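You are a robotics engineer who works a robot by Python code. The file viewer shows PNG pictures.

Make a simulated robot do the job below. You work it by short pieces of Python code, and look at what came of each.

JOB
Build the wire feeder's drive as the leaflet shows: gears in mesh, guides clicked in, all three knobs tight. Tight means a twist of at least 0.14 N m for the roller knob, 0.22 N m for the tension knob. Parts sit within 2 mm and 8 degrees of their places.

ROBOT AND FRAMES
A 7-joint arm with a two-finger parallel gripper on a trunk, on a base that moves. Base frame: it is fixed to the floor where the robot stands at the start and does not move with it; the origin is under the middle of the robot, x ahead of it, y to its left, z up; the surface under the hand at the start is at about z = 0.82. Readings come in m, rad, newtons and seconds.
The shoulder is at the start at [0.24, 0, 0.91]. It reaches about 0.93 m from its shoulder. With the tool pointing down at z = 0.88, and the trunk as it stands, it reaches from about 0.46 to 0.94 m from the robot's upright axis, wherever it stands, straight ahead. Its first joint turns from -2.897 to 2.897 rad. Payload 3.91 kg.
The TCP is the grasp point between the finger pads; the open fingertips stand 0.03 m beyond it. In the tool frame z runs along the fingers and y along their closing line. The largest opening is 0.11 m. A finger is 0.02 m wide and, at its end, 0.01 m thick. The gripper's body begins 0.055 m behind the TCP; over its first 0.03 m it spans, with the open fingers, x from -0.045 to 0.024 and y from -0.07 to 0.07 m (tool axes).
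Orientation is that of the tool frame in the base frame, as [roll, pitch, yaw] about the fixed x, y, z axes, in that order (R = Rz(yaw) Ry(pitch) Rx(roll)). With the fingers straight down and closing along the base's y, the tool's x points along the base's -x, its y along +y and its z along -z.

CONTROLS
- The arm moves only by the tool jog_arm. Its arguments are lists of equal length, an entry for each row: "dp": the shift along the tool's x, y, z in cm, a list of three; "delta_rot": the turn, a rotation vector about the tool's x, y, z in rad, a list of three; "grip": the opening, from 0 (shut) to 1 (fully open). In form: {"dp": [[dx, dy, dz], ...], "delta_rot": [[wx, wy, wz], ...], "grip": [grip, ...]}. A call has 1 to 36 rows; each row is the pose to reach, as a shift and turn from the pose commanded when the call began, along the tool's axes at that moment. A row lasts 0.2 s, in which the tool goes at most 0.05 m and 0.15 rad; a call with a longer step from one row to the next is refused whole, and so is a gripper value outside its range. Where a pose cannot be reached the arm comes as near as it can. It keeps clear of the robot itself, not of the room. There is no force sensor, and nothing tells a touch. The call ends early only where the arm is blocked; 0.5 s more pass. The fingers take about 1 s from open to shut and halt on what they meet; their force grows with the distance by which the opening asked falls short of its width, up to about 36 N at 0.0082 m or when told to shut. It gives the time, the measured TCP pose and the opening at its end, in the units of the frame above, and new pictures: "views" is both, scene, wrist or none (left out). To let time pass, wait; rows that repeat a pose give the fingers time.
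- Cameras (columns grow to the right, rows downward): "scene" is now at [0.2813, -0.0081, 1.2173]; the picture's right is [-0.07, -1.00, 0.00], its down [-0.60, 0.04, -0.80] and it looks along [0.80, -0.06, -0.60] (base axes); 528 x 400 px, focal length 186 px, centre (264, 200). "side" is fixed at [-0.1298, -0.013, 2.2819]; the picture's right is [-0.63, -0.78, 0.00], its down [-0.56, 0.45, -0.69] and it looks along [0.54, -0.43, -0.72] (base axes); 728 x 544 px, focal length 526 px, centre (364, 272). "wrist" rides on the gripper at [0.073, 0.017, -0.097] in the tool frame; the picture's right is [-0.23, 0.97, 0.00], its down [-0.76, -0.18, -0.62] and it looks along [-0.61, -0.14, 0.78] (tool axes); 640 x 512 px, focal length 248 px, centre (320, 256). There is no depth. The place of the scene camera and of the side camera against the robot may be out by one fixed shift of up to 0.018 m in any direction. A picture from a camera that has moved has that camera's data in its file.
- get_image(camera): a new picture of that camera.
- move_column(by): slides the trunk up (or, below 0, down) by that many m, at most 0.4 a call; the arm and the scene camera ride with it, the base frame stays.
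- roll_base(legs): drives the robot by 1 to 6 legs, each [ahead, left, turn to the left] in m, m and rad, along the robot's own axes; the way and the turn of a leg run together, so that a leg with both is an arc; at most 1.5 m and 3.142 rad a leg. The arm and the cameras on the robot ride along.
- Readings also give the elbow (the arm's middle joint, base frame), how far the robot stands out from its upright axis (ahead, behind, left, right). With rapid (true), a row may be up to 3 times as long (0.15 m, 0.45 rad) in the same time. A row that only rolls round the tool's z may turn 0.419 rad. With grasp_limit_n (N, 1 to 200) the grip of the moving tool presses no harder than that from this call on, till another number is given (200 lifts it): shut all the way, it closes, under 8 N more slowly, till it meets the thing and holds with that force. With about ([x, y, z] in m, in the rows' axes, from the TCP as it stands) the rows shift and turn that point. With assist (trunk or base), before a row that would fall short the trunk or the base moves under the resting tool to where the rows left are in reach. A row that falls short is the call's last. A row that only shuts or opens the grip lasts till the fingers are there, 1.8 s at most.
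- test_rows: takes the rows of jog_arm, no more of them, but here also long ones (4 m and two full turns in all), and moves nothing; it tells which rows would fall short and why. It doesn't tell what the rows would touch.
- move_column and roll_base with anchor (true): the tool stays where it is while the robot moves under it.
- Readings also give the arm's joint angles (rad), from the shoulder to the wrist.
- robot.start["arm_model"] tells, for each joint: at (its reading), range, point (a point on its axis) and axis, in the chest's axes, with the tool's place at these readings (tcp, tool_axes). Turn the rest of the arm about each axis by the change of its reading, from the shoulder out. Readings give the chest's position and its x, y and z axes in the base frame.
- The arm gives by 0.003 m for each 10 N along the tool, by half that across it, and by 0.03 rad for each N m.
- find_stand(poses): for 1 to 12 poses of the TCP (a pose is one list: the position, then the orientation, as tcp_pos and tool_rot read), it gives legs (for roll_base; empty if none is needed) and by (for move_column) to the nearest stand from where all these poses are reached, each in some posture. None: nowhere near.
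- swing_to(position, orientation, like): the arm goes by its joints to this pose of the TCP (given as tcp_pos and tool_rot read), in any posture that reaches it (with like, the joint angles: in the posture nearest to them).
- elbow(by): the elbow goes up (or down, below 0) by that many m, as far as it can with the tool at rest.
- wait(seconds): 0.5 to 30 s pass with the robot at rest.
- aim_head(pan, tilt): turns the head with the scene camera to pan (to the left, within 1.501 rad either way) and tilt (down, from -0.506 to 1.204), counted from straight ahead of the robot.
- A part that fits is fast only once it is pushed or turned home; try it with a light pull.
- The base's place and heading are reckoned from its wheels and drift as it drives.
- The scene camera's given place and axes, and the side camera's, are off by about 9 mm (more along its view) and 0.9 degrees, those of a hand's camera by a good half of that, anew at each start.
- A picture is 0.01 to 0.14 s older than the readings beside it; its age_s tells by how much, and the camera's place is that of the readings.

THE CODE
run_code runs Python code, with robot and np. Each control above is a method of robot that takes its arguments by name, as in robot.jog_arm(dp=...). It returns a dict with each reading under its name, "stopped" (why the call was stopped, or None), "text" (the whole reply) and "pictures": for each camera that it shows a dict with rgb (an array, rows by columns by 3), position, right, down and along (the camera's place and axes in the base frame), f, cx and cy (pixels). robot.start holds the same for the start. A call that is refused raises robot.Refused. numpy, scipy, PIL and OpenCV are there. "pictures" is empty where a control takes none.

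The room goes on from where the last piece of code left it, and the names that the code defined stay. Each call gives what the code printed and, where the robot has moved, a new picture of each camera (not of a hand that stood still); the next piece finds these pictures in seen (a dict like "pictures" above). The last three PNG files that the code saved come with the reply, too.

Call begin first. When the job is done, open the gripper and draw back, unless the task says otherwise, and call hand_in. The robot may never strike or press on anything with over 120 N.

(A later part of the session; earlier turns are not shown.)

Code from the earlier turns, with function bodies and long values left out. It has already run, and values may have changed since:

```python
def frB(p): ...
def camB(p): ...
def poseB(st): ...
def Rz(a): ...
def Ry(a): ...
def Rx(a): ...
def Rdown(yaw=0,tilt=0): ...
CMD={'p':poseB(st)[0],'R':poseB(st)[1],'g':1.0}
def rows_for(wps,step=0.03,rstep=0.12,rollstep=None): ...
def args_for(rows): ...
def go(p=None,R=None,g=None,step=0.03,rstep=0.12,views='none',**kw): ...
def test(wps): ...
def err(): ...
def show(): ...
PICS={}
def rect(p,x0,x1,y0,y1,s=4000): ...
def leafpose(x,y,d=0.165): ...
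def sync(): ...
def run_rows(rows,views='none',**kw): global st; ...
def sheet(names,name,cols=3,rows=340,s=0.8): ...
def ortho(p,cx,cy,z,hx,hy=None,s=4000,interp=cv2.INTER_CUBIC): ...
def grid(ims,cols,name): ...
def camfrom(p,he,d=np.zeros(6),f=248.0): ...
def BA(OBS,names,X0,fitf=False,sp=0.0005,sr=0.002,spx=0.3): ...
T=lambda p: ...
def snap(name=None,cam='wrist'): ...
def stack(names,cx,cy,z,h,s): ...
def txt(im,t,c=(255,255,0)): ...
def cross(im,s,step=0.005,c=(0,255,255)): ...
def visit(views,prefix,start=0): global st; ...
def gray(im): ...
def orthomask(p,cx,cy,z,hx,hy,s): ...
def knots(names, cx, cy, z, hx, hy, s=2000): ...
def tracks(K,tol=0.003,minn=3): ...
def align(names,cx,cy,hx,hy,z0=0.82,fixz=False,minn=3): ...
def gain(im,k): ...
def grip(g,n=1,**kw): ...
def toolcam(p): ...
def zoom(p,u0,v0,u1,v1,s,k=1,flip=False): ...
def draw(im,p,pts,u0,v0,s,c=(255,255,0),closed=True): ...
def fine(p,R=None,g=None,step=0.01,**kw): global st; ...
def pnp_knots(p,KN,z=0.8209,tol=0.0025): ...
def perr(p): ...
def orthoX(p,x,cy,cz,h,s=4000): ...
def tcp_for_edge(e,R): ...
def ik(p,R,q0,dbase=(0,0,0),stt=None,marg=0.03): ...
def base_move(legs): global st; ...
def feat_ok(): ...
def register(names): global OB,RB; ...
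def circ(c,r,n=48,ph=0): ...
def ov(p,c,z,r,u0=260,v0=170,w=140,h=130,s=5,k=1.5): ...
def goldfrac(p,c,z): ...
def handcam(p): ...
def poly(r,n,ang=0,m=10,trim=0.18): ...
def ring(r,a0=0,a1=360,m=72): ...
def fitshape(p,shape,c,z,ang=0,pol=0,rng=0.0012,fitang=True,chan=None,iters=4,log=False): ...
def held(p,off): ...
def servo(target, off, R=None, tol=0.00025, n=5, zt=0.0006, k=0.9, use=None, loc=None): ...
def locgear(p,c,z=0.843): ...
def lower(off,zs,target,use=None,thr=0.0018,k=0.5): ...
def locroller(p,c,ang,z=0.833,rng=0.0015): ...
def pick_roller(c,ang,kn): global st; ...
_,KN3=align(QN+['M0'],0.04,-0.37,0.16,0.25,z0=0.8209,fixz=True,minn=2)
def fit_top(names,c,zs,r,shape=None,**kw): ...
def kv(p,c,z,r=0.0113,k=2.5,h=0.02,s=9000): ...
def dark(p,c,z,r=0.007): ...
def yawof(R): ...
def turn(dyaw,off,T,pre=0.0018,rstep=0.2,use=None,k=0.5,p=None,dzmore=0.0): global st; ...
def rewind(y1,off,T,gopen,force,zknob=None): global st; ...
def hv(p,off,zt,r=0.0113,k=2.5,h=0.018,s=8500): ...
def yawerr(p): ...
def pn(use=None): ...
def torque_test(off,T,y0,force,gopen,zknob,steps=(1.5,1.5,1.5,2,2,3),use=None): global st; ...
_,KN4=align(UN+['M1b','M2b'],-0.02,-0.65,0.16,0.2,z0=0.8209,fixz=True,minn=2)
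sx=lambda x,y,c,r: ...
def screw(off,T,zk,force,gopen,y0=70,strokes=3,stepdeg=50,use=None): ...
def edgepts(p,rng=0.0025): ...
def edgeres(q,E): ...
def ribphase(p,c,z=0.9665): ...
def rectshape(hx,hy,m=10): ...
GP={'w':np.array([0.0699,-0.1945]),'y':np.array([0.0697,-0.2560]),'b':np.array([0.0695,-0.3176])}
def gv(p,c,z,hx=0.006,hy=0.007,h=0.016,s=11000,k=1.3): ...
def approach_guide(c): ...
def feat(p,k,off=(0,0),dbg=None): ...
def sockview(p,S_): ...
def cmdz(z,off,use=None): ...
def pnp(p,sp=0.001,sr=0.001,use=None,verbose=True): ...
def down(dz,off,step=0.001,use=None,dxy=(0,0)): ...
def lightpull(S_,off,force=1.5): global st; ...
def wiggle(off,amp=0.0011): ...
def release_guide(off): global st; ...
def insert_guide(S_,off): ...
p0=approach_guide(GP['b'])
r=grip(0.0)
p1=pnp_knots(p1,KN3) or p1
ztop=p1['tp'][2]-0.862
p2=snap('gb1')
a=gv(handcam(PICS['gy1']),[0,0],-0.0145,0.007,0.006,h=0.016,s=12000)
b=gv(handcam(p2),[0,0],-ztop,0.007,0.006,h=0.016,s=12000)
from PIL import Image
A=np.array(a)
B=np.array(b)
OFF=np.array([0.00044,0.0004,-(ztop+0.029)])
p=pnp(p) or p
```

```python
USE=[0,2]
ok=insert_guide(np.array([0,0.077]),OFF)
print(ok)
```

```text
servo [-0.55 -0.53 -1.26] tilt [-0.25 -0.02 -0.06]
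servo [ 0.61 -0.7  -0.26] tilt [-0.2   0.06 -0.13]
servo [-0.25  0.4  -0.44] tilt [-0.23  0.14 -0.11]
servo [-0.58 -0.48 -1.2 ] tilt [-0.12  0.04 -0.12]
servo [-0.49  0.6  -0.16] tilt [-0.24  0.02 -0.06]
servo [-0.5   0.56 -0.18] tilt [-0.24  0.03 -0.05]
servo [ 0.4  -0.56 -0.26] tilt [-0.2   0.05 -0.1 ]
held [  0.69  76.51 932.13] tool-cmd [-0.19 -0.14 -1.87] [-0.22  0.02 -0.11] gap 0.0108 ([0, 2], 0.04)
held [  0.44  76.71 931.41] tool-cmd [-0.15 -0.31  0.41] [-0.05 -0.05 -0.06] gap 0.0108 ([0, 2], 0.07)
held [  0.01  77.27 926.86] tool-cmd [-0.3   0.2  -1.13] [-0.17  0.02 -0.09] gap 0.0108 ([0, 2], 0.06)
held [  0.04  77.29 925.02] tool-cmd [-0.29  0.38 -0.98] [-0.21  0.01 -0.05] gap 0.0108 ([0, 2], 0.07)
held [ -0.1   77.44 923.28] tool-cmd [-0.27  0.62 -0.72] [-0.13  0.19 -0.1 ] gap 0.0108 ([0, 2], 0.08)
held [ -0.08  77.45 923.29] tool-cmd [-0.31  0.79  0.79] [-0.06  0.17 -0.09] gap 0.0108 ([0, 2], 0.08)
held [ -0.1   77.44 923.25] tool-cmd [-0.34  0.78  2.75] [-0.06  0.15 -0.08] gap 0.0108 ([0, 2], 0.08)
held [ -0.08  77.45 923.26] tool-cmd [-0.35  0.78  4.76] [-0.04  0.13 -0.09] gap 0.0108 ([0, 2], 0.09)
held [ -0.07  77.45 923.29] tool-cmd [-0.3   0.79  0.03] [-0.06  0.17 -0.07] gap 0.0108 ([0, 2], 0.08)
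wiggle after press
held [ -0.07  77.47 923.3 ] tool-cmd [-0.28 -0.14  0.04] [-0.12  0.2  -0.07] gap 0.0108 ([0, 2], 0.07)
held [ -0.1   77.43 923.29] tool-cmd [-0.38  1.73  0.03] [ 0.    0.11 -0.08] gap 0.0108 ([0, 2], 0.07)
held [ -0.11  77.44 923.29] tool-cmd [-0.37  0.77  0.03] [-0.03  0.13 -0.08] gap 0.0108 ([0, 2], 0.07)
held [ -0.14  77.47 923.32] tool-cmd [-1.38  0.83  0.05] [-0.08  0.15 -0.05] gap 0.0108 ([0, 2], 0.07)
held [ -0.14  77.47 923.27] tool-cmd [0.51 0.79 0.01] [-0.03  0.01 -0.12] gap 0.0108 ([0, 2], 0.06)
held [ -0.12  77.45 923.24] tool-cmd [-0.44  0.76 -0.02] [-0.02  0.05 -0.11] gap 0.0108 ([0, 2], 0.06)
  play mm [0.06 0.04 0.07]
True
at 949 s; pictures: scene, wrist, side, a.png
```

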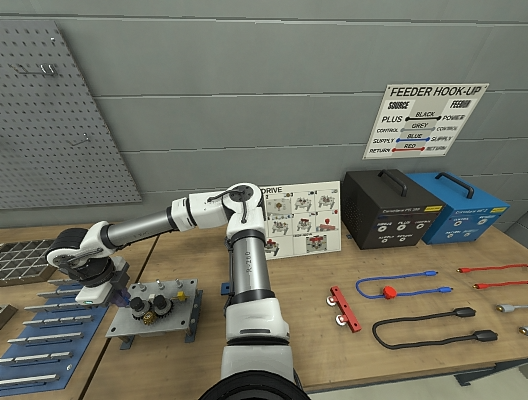

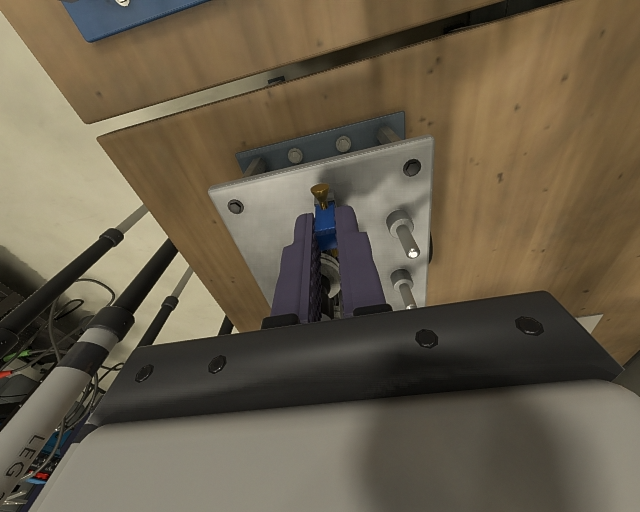

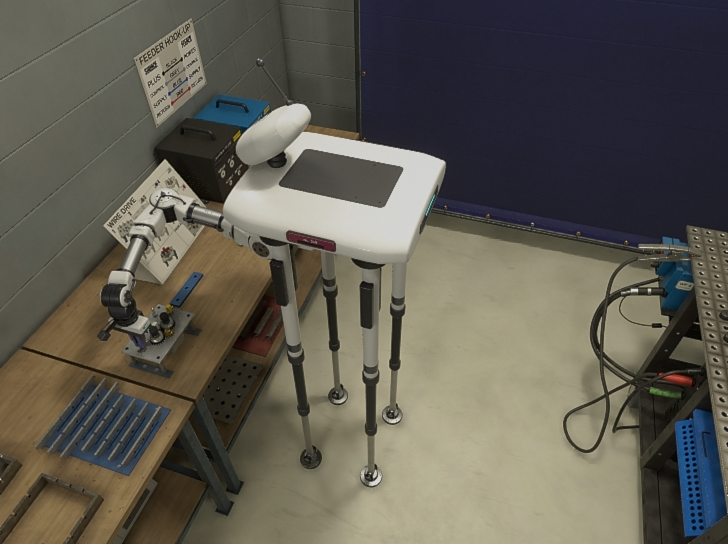

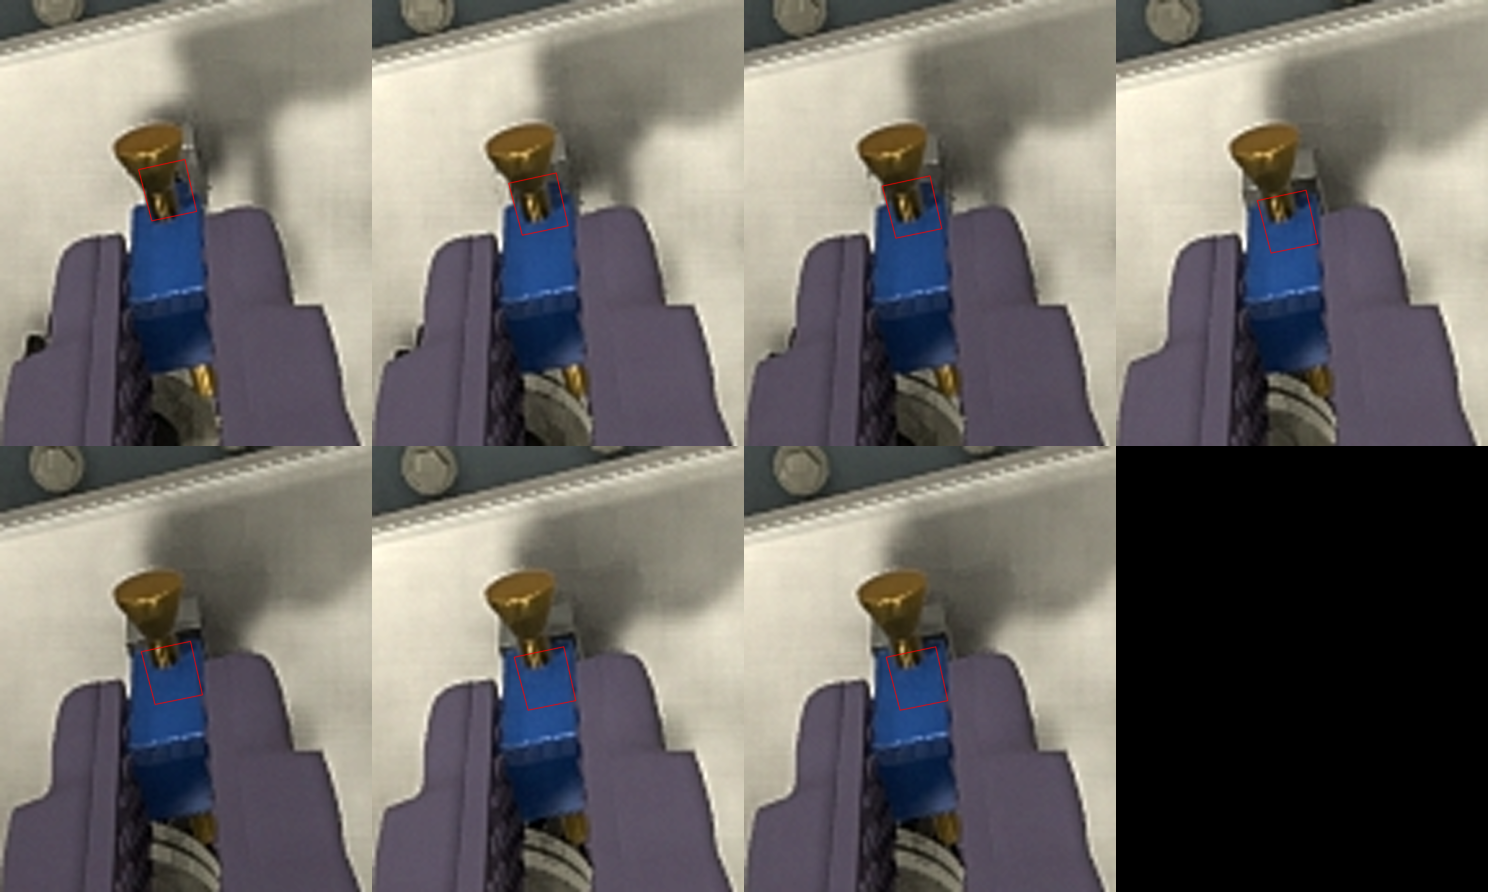

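```python
release_guide(OFF)
USE=[0,1,2,3]
go([0.0,0.077,1.05],Rdown(-90),0.6)
ps=visit([(-90,0,[0.02,-0.03,1.03]),(-135,0,[-0.0,-0.04,1.03]),(-180,0,[-0.02,0.0,1.03])],'ov')
print(type(ps))
ims=[]
for n in ['ov0','ov1','ov2']:
    p=PICS[n]; q=pnp(p) or p
    ims.append(gain(ortho(q,0.01,0,0.94,0.075,0.115,s=4000)) if False else ortho(q,0.01,0,0.94,0.075,0.115,s=4000))
for i,a in enumerate(ims):
    a=np.array(a); print(a.shape)
    Image.fromarray(a.astype(np.uint8)).save(f'o{i}.png')
```

```text
feat [0, 2] edge [ 0 20  0] rms 0.06 d [-0.77  0.5   0.  ]
tool [0.0012 0.0767 1.0243] minus cmd mm [ 0.69  0.02 -1.56] deg [-0.13  0.08 -0.05]
t 957.2 p [ 0.0184 -0.0288  1.0307] err mm [-1.6  1.2  0.7] deg [0.06 0.09 0.1 ] gap 0.0655 q [0.391, 1.772, -1.494, 2.1, -1.356, 1.534, 0.115]
t 959.4 p [-0.0003 -0.0389  1.0301] err mm [-0.3  1.1  0.1] deg [ 0.02 -0.06  0.07] gap 0.0655 q [0.424, 1.855, -1.52, 2.171, -1.309, 1.452, 0.929]
t 961.8 p [-0.0199  0.0013  1.0297] err mm [ 0.1  1.3 -0.3] deg [ 0.03 -0.11  0.15] gap 0.0655 q [0.293, 1.881, -1.546, 2.133, -1.292, 1.428, 1.798]
<class 'list'>
feat [1] edge [16 35  0] rms 0.08 d [0.15 1.43 0.79]
feat [1, 2, 3] edge [19 39 14] rms 0.1 d [0.39 0.43 0.08]
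feat [0, 1] edge [19 25 18] rms 0.09 d [0.42 0.43 0.42]
(600, 920, 3)
(600, 920, 3)
(600, 920, 3)
at 962 s; pictures: scene, wrist, side, o0.png, o1.png, o2.png
```

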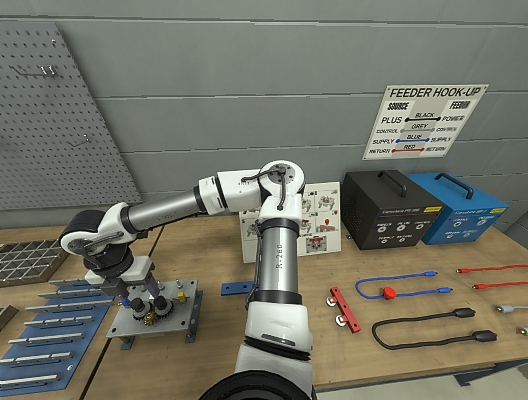

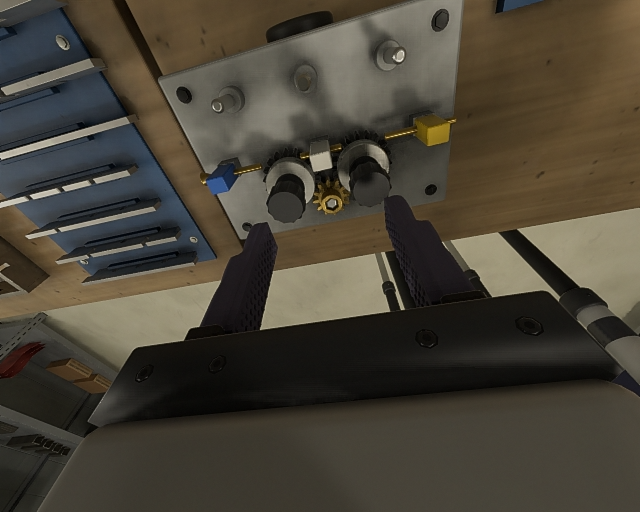

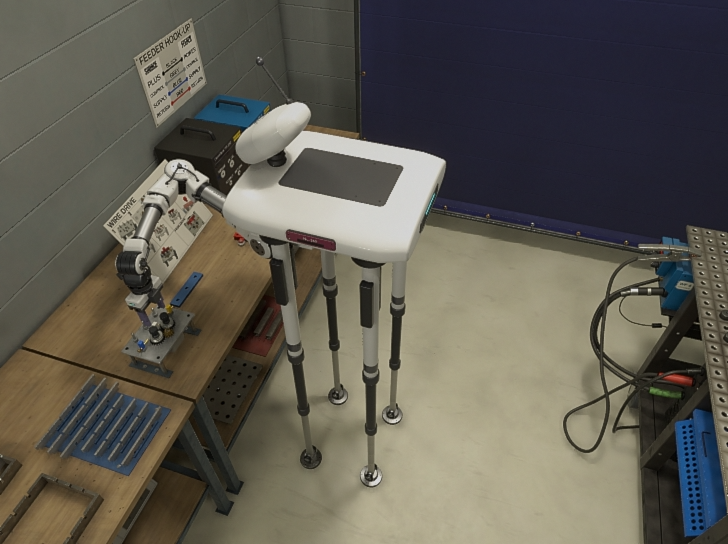

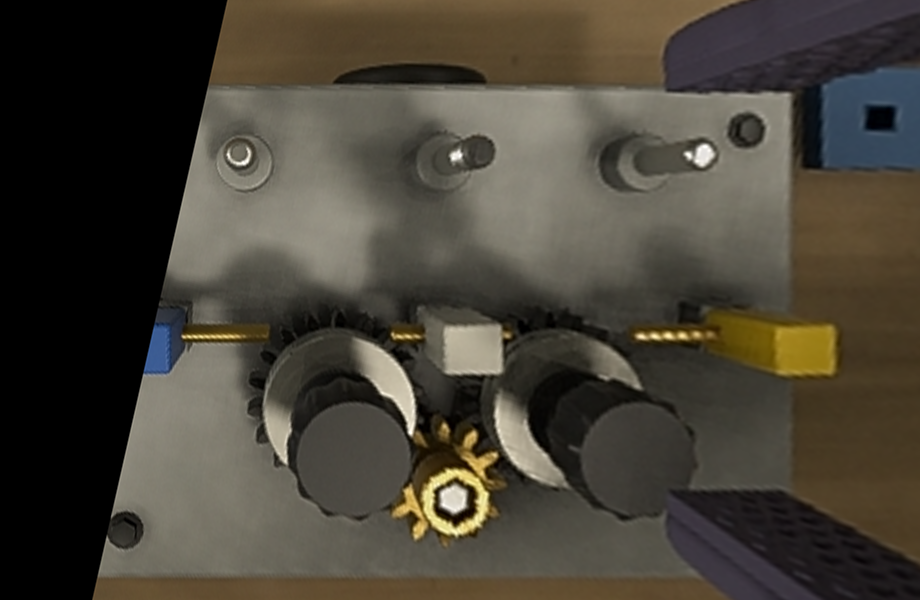

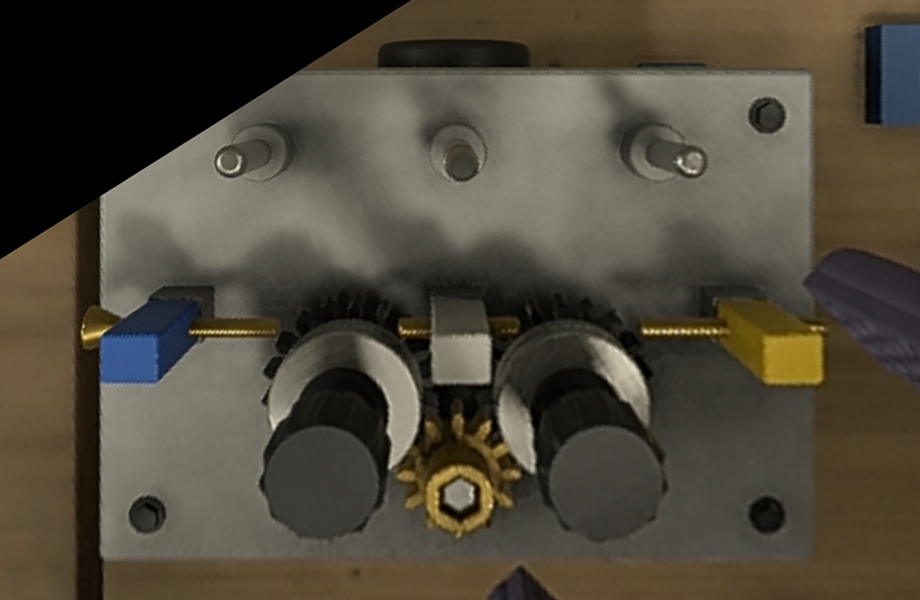

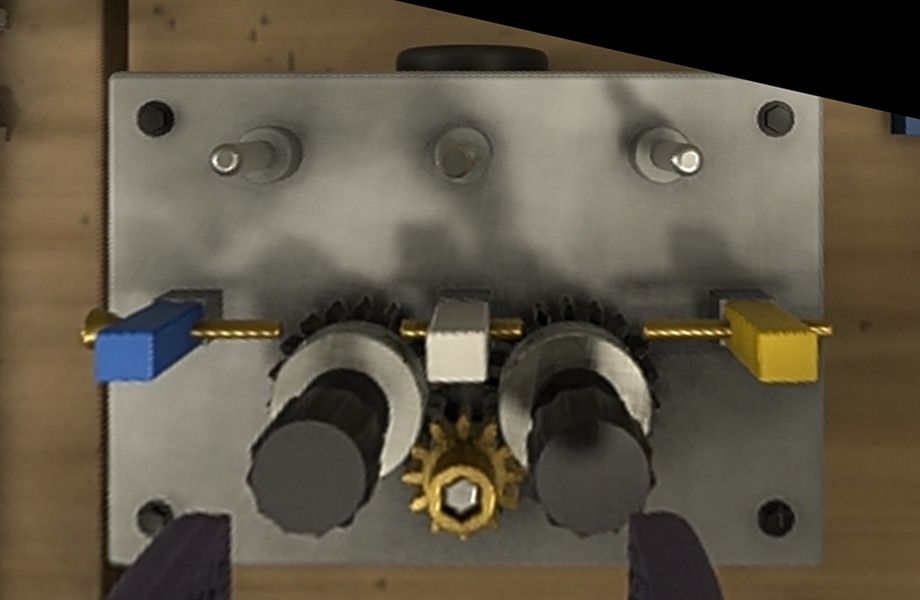

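```python
go([0.0,0.0,1.045],Rdown(-172),0.6)
go([0.02,-0.25,1.045]); go([0.0,-0.45,1.045])
ps=visit([(-172,0,[-0.06,-0.58,0.93]),(-172,0,[-0.0332,-0.5818,0.90]),(-90,0,[-0.03,-0.60,0.92]),(-250,0,[-0.03,-0.56,0.92])],'RA')
ims=[]
for n in ['RA0','RA1','RA2','RA3']:
    p=PICS[n]; q=pnp_knots(p,KN4) or p
    ims.append(np.array(ortho(q,-0.033,-0.575,0.843,0.085,0.06,s=4500)))
Image.fromarray(np.hstack(ims[:2]).astype(np.uint8)).save('o0.png')
Image.fromarray(np.hstack(ims[2:]).astype(np.uint8)).save('o1.png')
```

```text
t 969.1 p [-0.0597 -0.5782  0.9314] err mm [0.3 1.8 1.4] deg [0.03 0.06 0.17] gap 0.0655 q [1.955, 1.511, -1.62, 2.204, -1.646, 1.569, 0.087]
t 970.5 p [-0.0334 -0.5815  0.9016] err mm [-0.2  0.3  1.6] deg [0.03 0.06 0.17] gap 0.0655 q [1.876, 1.457, -1.676, 2.128, -1.723, 1.543, 0.096]
t 973.7 p [-0.0296 -0.6002  0.921 ] err mm [ 0.4 -0.2  1. ] deg [-0.34 -0.15  0.22] gap 0.0655 q [1.869, 1.552, -1.66, 2.084, -1.637, 1.501, -1.379]
t 979.4 p [-0.0291 -0.5603  0.9208] err mm [ 0.9 -0.3  0.8] deg [-0.01  0.03  0.07] gap 0.0655 q [1.855, 1.428, -1.613, 2.176, -1.714, 1.62, 1.517]
knots 8 d [ 0.69 -1.85  0.9 ]
knots 13 d [ 1.2  -1.32 -0.32]
knots 14 d [ 1.06  0.25 -0.79]
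knots 15 d [ 0.   -1.12  0.37]
at 979 s; pictures: scene, wrist, side, o0.png, o1.png
```

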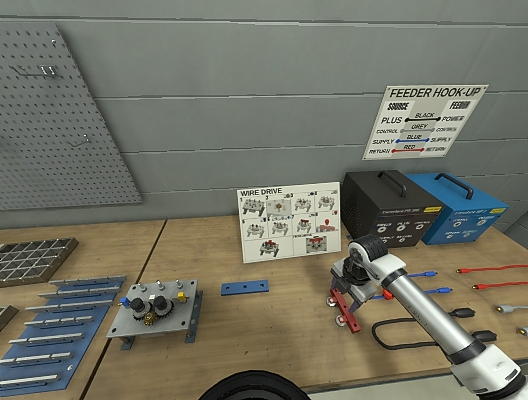

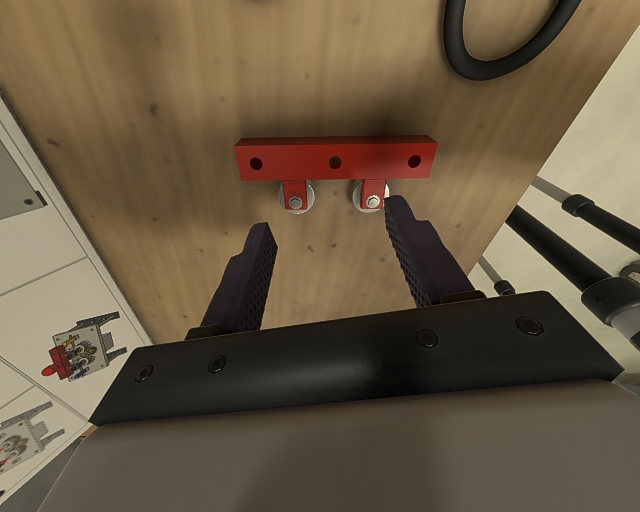

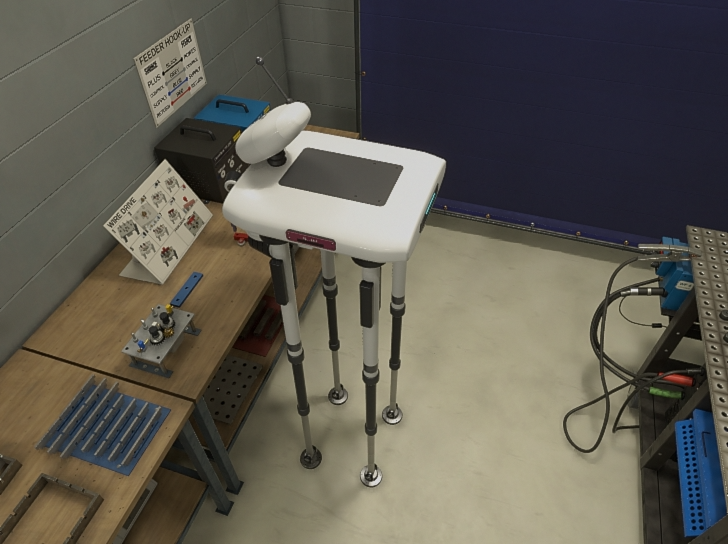

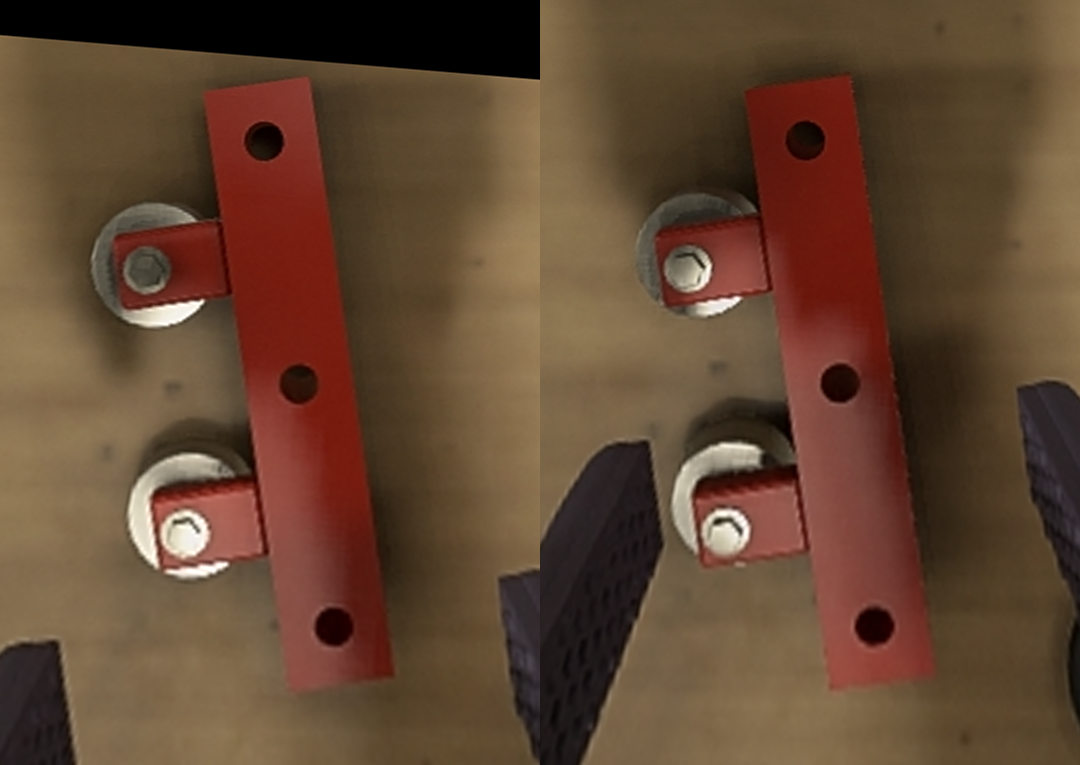

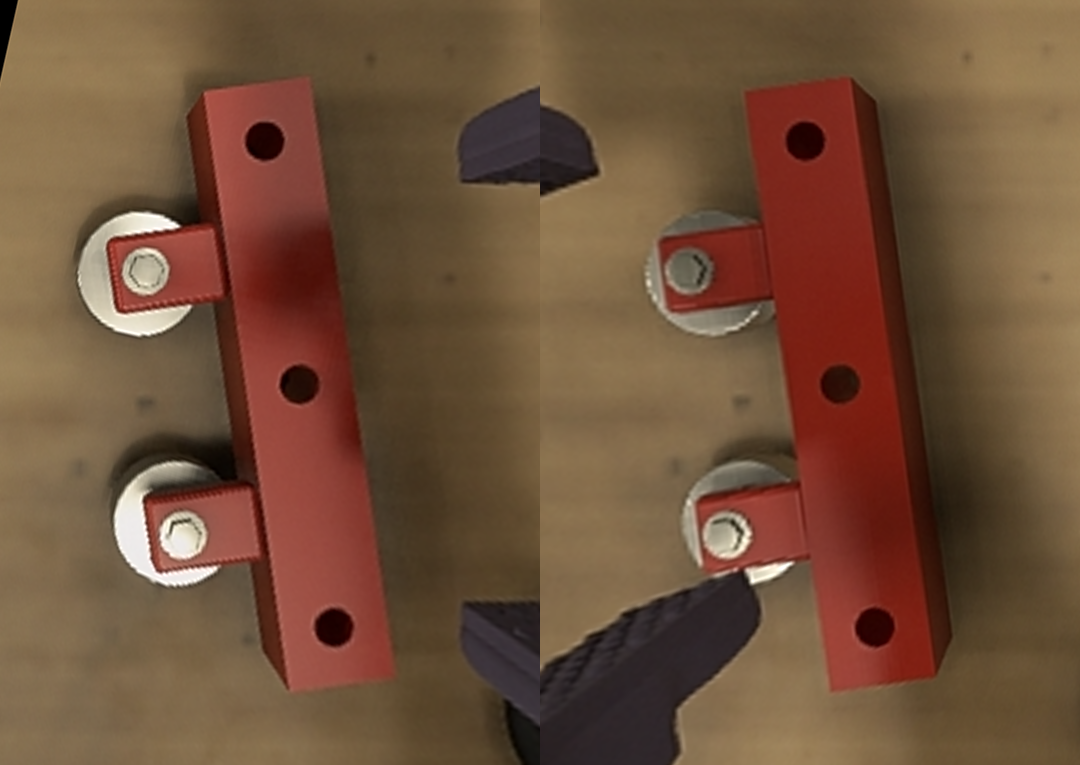

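```python
H0=[(0.0203,-0.5741),(-0.0332,-0.5818),(-0.0877,-0.5897)]
for z in [0.842,0.843,0.844]:
  print('z',z)
  for c in H0:
    out=[]
    for n in ['RA0','RA1','RA2','RA3']:
        try:
            r=fitshape(PICS[n],ring(0.0043),c,z,pol=0,fitang=False,log=True)
            out.append(r)
        except Exception as e: out.append(repr(e))
    if c==H0[0] and z==0.842: print(out[0])
    print([np.round(np.array(o[0])*1000,2).tolist() for o in out])
ims=[]
for n in ['ov0','ov1','ov2']:
    row=[]
    for c,z in [((0.0457,0.0541),0.952),((0.0457,0),0.957),((0.0457,-0.0541),0.952)]:
        row.append(np.array(kv(PICS[n],c,z,r=0.004,k=1.2,h=0.012,s=14000)))
    ims.append(np.hstack(row))
Image.fromarray(np.vstack(ims).astype(np.uint8)).save('posts.png')
```

```text
z 0.842
{'c': array([ 0.0199, -0.5717]), 'ang': 0.0, 'grow': np.float64(0.0), 'res': 0.049}
Traceback (most recent call last):
  File "code101", line 12, in <module>
    print([np.round(np.array(o[0])*1000,2).tolist() for o in out])
                             ~^^^
KeyError: 0
at 979 s; pictures: none, as the robot has not moved
```

```python
Q={n:pnp_knots(PICS[n],KN4) for n in ['RA0','RA1','RA2','RA3']}
for n in Q: print(n, Q[n] is PICS[n], np.round((Q[n]['position']-PICS[n]['position'])*1000,2))
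for z in [0.842,0.843,0.844]:
  print('z',z)
  for c in H0:
    out=[fitshape(Q[n],ring(0.0043),c,z,pol=0,fitang=False,log=True) for n in Q]
    print([np.round(o['c']*1000,2).tolist()+[round(float(o['grow'])*1000,2)] for o in out])
QO={n:pnp(PICS[n]) for n in ['ov0','ov1','ov2']}
ims=[]
for n in QO:
    row=[]
    for c,z in [((0.0457,0.0541),0.952),((0.0457,0),0.957),((0.0457,-0.0541),0.952)]:
        row.append(np.array(kv(QO[n],c,z,r=0.004,k=1.2,h=0.012,s=14000)))
    ims.append(np.hstack(row))
Image.fromarray(np.vstack(ims).astype(np.uint8)).save('posts.png')
```

```text
knots 8 d [ 0.69 -1.85  0.9 ]
knots 13 d [ 1.2  -1.32 -0.32]
knots 14 d [ 1.06  0.25 -0.79]
knots 15 d [ 0.   -1.12  0.37]
RA0 False [ 0.69 -1.84  0.9 ]
RA1 False [ 1.21 -1.76 -0.34]
RA2 False [ 1.06  0.23 -0.78]
RA3 False [-0.04 -1.09  0.4 ]
z 0.842
[[20.59, -573.61, 20.0], [20.56, -573.92, 50.0], [20.85, -574.15, -70.0], [20.84, -573.63, -40.0]]
[[-33.65, -581.46, -20.0], [-33.67, -581.68, -60.0], [-33.56, -581.91, -20.0], [-33.51, -581.38, 30.0]]
[[-87.87, -589.32, -120.0], [-88.07, -589.4, -190.0], [-87.89, -589.65, -160.0], [-87.84, -589.21, -10.0]]
z 0.843
[[20.56, -573.65, -0.0], [20.7, -573.99, 20.0], [20.63, -573.87, -100.0], [20.63, -573.99, -60.0]]
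[[-33.38, -581.46, -40.0], [-33.17, -581.7, -90.0], [-33.47, -581.58, -50.0], [-33.4, -581.7, 10.0]]
[[-87.31, -589.28, -140.0], [-87.22, -589.37, -210.0], [-87.49, -589.29, -180.0], [-87.43, -589.48, -40.0]]
z 0.844
[[20.54, -573.69, -20.0], [20.84, -574.06, -10.0], [20.41, -573.59, -120.0], [20.43, -574.35, -90.0]]
[[-33.11, -581.46, -70.0], [-32.68, -581.72, -120.0], [-33.39, -581.27, -80.0], [-33.3, -582.01, -20.0]]
[[-86.75, -589.24, -160.0], [-86.37, -589.34, -240.0], [-87.09, -588.91, -210.0], [-87.01, -589.74, -50.0]]
feat [1] edge [16 35  0] rms 0.08 d [0.15 1.43 0.79]
feat [1, 2, 3] edge [19 39 14] rms 0.1 d [0.39 0.43 0.08]
feat [0, 1] edge [19 25 18] rms 0.09 d [0.42 0.43 0.42]
at 979 s; pictures: posts.png
```

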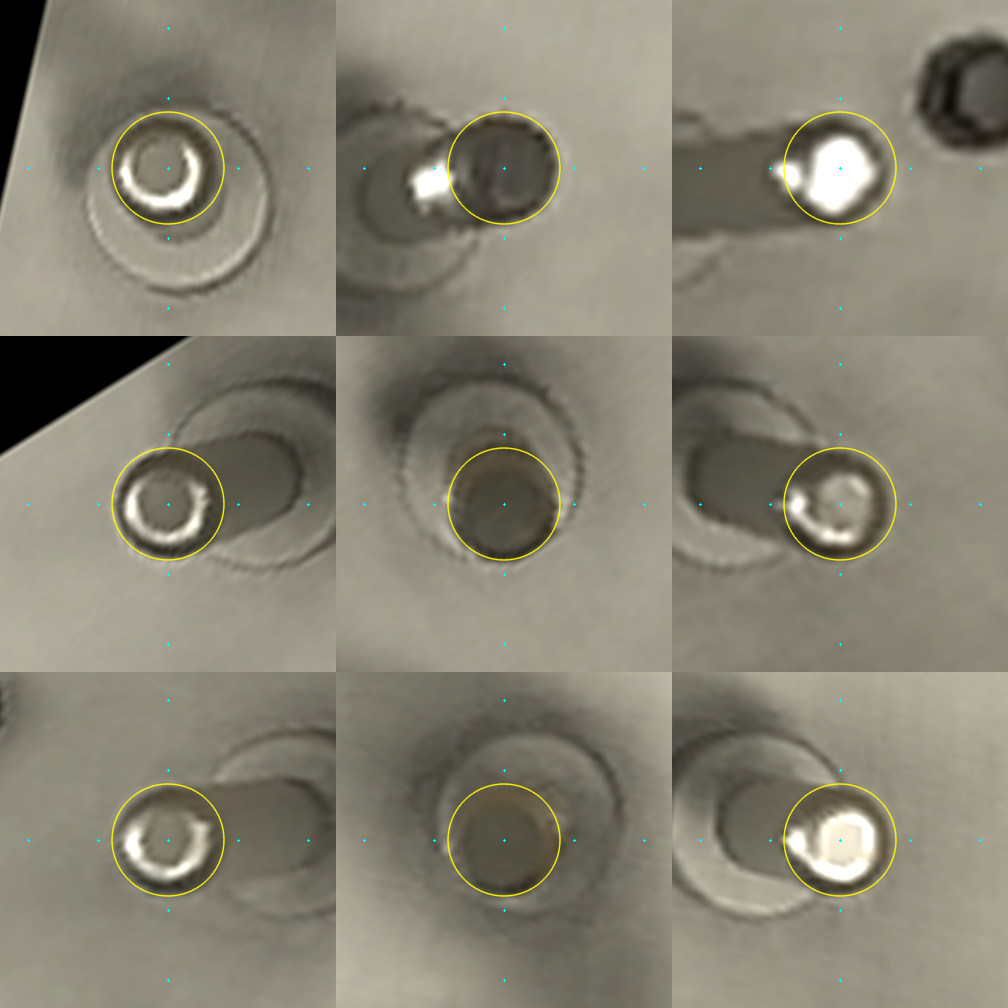

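```python
AC=np.array([-0.0334,-0.5816]); AY=-171.83
go([AC[0],AC[1],0.93],Rdown(AY),0.33)
fine([AC[0],AC[1],0.885],step=0.01)
p=pnp_knots(snap('ra'),KN4); perr(p)
e=p['tp'][:2]-AC
# pad centre offset 0.4 mm in hand y
print('err',e*1000)
CMD['p']=CMD['p'].copy()
Image.fromarray(np.array(ortho(p,AC[0],AC[1],0.843,0.07,0.06,s=5000)).astype(np.uint8)).save('o0.png')
```

```text
knots 8 d [ 0.9  -2.12  0.07]
tool [-0.033  -0.5827  0.8876] minus cmd mm [ 0.41 -1.15  2.59] deg [-0.15 -0.   -0.03]
err [ 0.4123 -1.1465]
at 984 s; pictures: scene, wrist, side, o0.png
```

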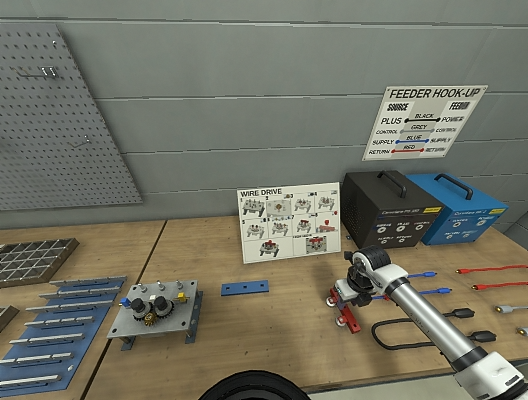

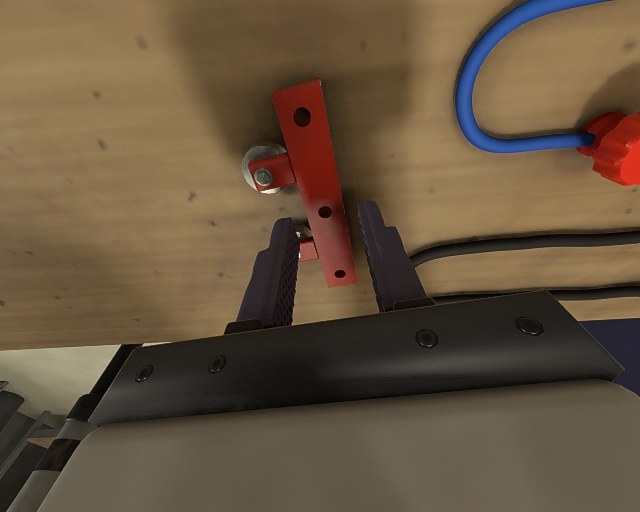

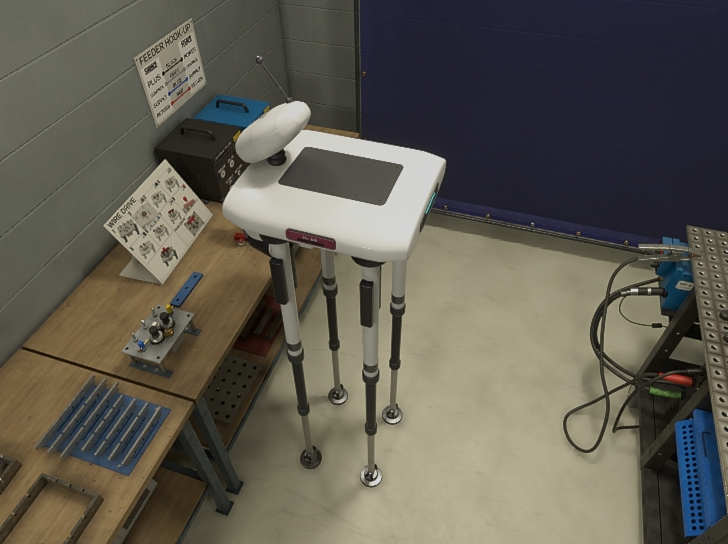

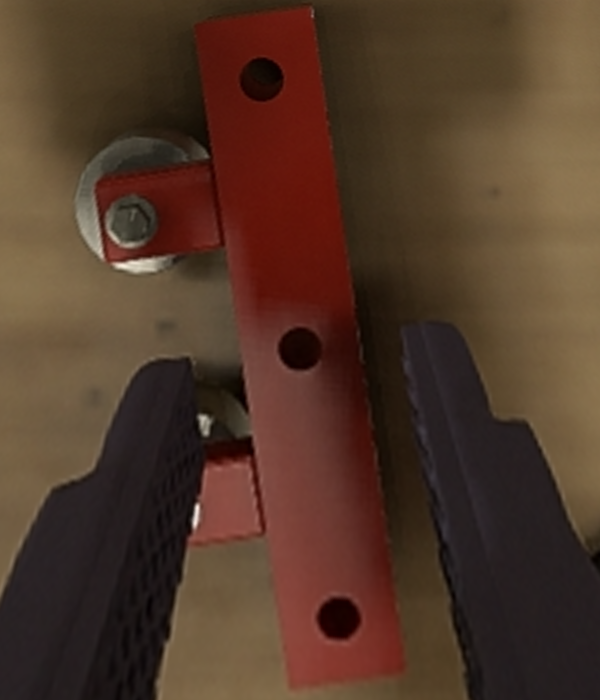

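```python
CMD['p']=p['tp'].copy()
fine([AC[0],AC[1]-0.0004,0.859],step=0.005)
p=pnp_knots(snap('ra1'),KN4); perr(p)
grip(0.0,grasp_limit_n=200)
robot.wait(seconds=0.5)
p1=pnp_knots(snap('ra2'),KN4); perr(p1)
zt=p1['tp'][2]-0.8428
print('zt',zt)
def holes(p,zt):
    hc=handcam(p); out=[]
    for x in [0.0545,0,-0.0545]:
        try:
            r=fitshape(hc,ring(0.0043),(x,0.0004),-zt,pol=0,fitang=False,log=True,rng=0.0015)
            out.append([round(r['c'][0]*1000,2),round(r['c'][1]*1000,2),round(float(r['grow']),2),r['res']])
        except Exception as e: out.append(repr(e))
    return out
print(holes(p1,zt))
fine(CMD['p']+np.array([0,0,0.012]),step=0.003)
go(CMD['p']+np.array([0,0,0.05]),step=0.012)
p2=snap('ra3')
print(holes(p2,zt))
Image.fromarray(np.hstack([np.array(ortho(handcam(q),0.0,0,-zt,0.08,0.05,s=5000)) for q in (p1,p2)]).astype(np.uint8)).save('o0.png')
show()
```

```text
knots 6 d [ 1.7  -1.27  0.44]
tool [-0.0349 -0.582   0.8582] minus cmd mm [-1.53 -0.05 -0.77] deg [-0.26  0.07  0.03]
knots 6 d [ 1.67 -1.2   0.15]
tool [-0.0351 -0.5819  0.858 ] minus cmd mm [-1.69  0.06 -0.96] deg [-0.17  0.04 -0.02]
zt 0.015236167672869283
[[np.float64(56.25), np.float64(0.34), 0.07, 0.056], [np.float64(1.65), np.float64(0.39), 0.05, 0.077], [np.float64(-52.9), np.float64(0.3), -0.12, 0.061]]
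[[np.float64(56.33), np.float64(0.29), 0.13, 0.054], [np.float64(1.63), np.float64(0.4), 0.02, 0.066], [np.float64(-52.91), np.float64(0.27), -0.14, 0.062]]
t 991.0 p [-0.0329 -0.5787  0.9205] err mm [ 0.5  3.3 -0.5] deg [-0.31 -0.1  -0.06] gap 0.024 q [1.878, 1.485, -1.648, 2.142, -1.689, 1.553, 0.105]
at 991 s; pictures: scene, wrist, side, o0.png
```

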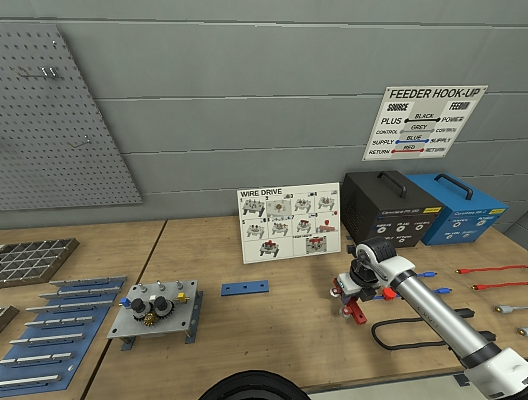

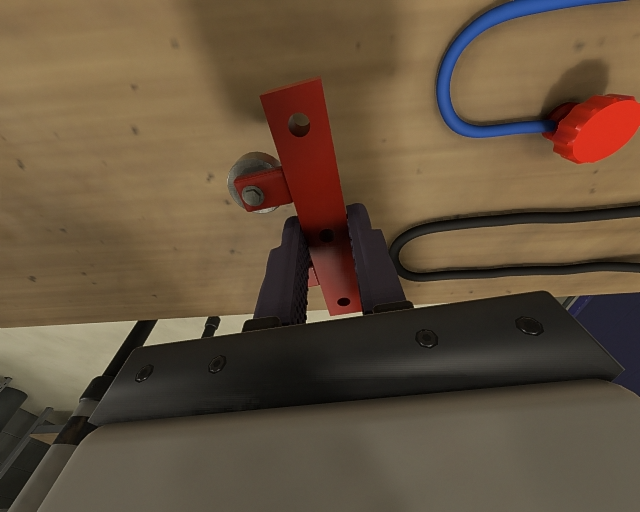

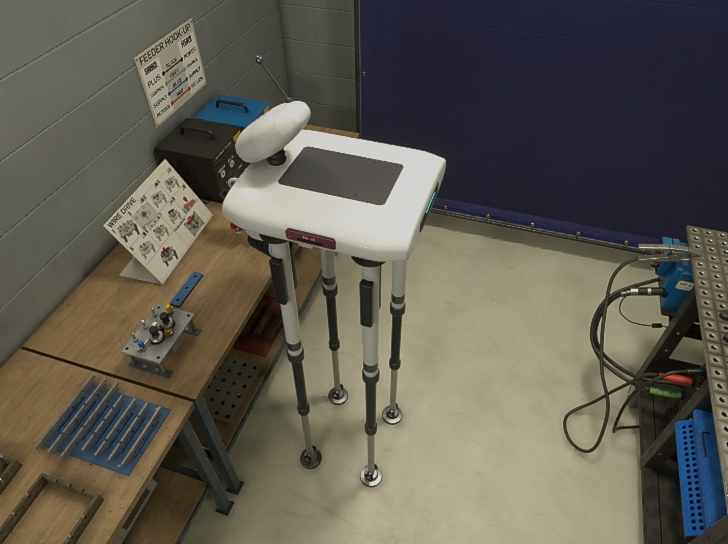

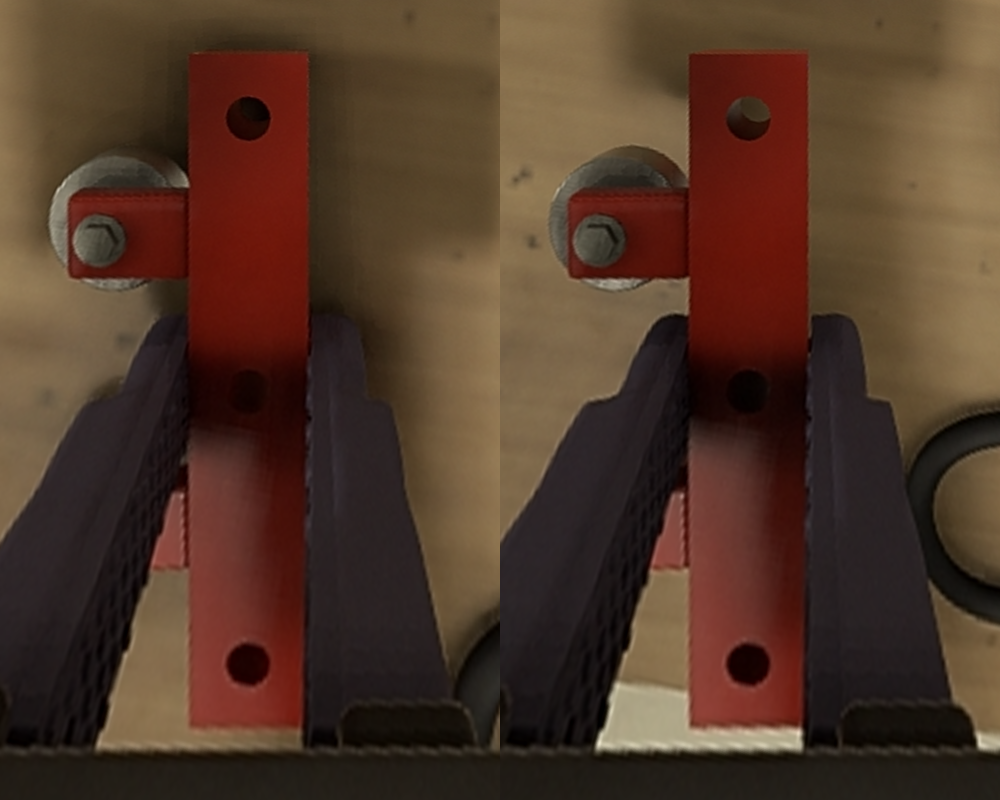

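```python
OFF=np.array([0.00168,0.00035,-0.0371])
go([AC[0],AC[1],1.0],step=0.02)
go([0.0,-0.45,1.048],Rdown(-140),step=0.025,rstep=0.08)
go([0.04,-0.25,1.048],Rdown(-90),step=0.025,rstep=0.08)
go([0.0457,-0.0017,1.048],step=0.025)
fine([0.0457,-0.0017,1.02],step=0.008)
USE=[0,1,2,3]
p=pnp(snap('rb0')); perr(p); print(held(p,OFF))
print(holes(p,zt))
```

```text
feat [0, 2] edge [ 3 26 19] rms 0.14 d [-0.41  0.17  0.81]
tool [ 0.0447 -0.0009  1.0175] minus cmd mm [-1.02  0.79 -2.45] deg [0.06 0.11 0.03]
[0.0443 0.0008 0.9804]
[[np.float64(56.3), np.float64(0.27), 0.14, 0.054], [np.float64(1.65), np.float64(0.37), -0.01, 0.062], [np.float64(-52.96), np.float64(0.3), -0.14, 0.062]]
at 1001 s; pictures: scene, wrist, side
```

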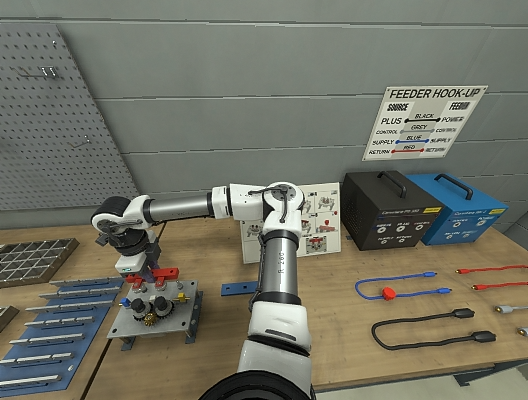

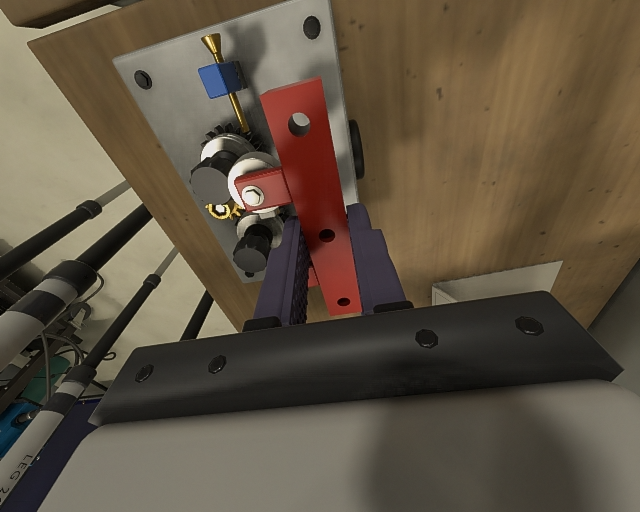

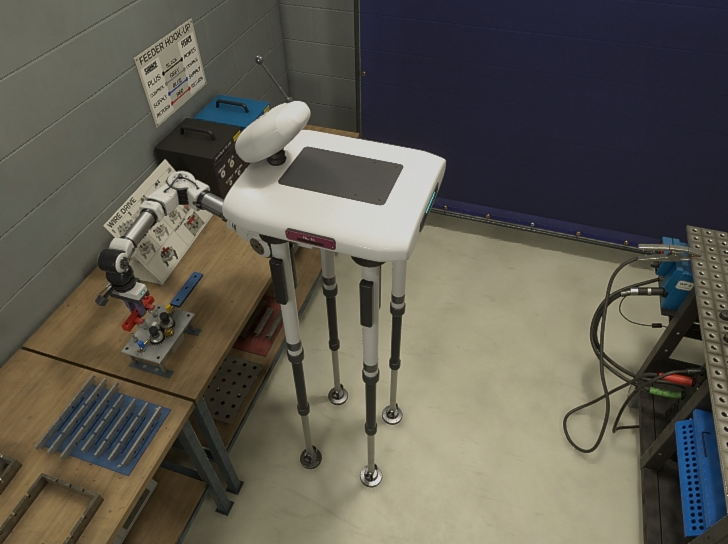

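```python
MP=np.array([0.0457,0.0])
USE=[0,2]
fine(CMD['p']+np.array([0.0012,-0.0007,-0.014]),step=0.005)
p=servo([*MP,0.960],OFF,Rdown(-90),tol=0.0004,n=4,k=0.7)
ps=lower(OFF,(0.957,0.954,0.951,0.948,0.945),MP,thr=0.0025)
print(type(ps))
```

```text
servo [-1.21  1.97 -1.91] tilt [0.04 0.08 0.06]
servo [-0.5   0.01 -1.07] tilt [0.04 0.02 0.06]
servo [-0.21  0.06 -0.02] tilt [0.06 0.09 0.04]
held [ 46.08   0.04 955.13] tool-cmd [-0.82  1.46 -1.87] [-0.    0.16  0.04] gap 0.024 ([0, 2], 0.21)
held [ 45.59   0.07 952.72] tool-cmd [-1.18  1.45 -1.28] [0.09 0.07 0.02] gap 0.024 ([2], 0.2)
held [ 45.44  -0.06 949.6 ] tool-cmd [-1.37  1.39 -1.4 ] [ 0.04  0.09 -0.01] gap 0.024 ([2], 0.24)
held [ 46.3    0.08 946.7 ] tool-cmd [-0.61  1.51 -1.31] [0.04 0.12 0.09] gap 0.024 ([2], 0.25)
held [ 45.32  -0.02 943.15] tool-cmd [-1.35  1.39 -1.85] [0.11 0.03 0.03] gap 0.024 ([2], 0.23)
<class 'list'>
at 1014 s; pictures: scene, wrist, side
```

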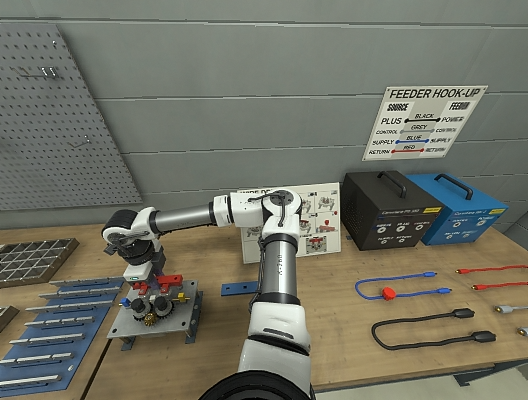

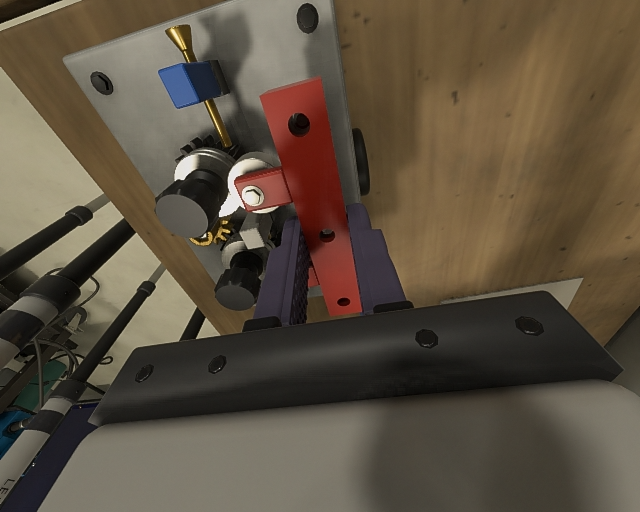

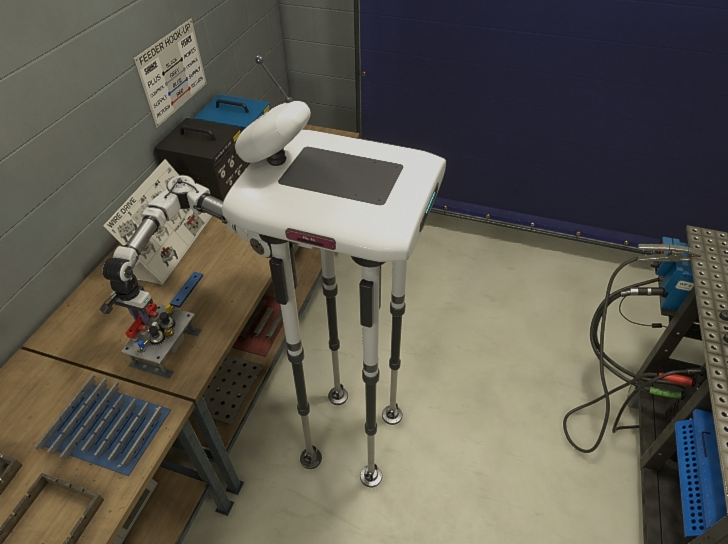

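```python
ps=lower(OFF,(0.941,0.937,0.933,0.930,0.927,0.925,0.9235,0.922),MP,thr=0.002)
print(holes(ps[-1],zt))
```

```text
held [ 45.72  -0.19 939.42] tool-cmd [-1.11  1.23 -1.58] [ 0.08  0.09 -0.09] gap 0.024 ([2], 0.2)
held [ 45.57   0.17 935.13] tool-cmd [-1.24  1.58 -1.88] [-0.04  0.08  0.09] gap 0.024 ([2], 0.25)
held [ 45.36  -0.9  931.07] tool-cmd [-1.5   0.55 -1.93] [0.02 0.12 0.01] gap 0.024 ([2], 0.24)
held [ 46.07   0.   929.13] tool-cmd [-0.98  1.08 -0.86] [-0.09  0.09 -0.02] gap 0.024 ([2], 0.26)
held [ 45.51  -0.   925.66] tool-cmd [-1.33  1.06 -1.34] [-0.08  0.13  0.  ] gap 0.024 ([2], 0.24)
held [ 46.17  -0.23 925.61] tool-cmd [-0.87  0.83  0.61] [-0.07 -0.04 -0.11] gap 0.024 ([2], 0.19)
held [ 46.16  -0.24 925.57] tool-cmd [-0.71  0.71  2.07] [-0.07 -0.14 -0.11] gap 0.024 ([2], 0.18)
held up
[[np.float64(55.04), np.float64(-0.19), -0.73, 0.126], [np.float64(0.91), np.float64(0.2), 0.02, 0.268], [np.float64(-53.13), np.float64(0.44), 0.12, 0.125]]
at 1025 s; pictures: scene, wrist, side
```

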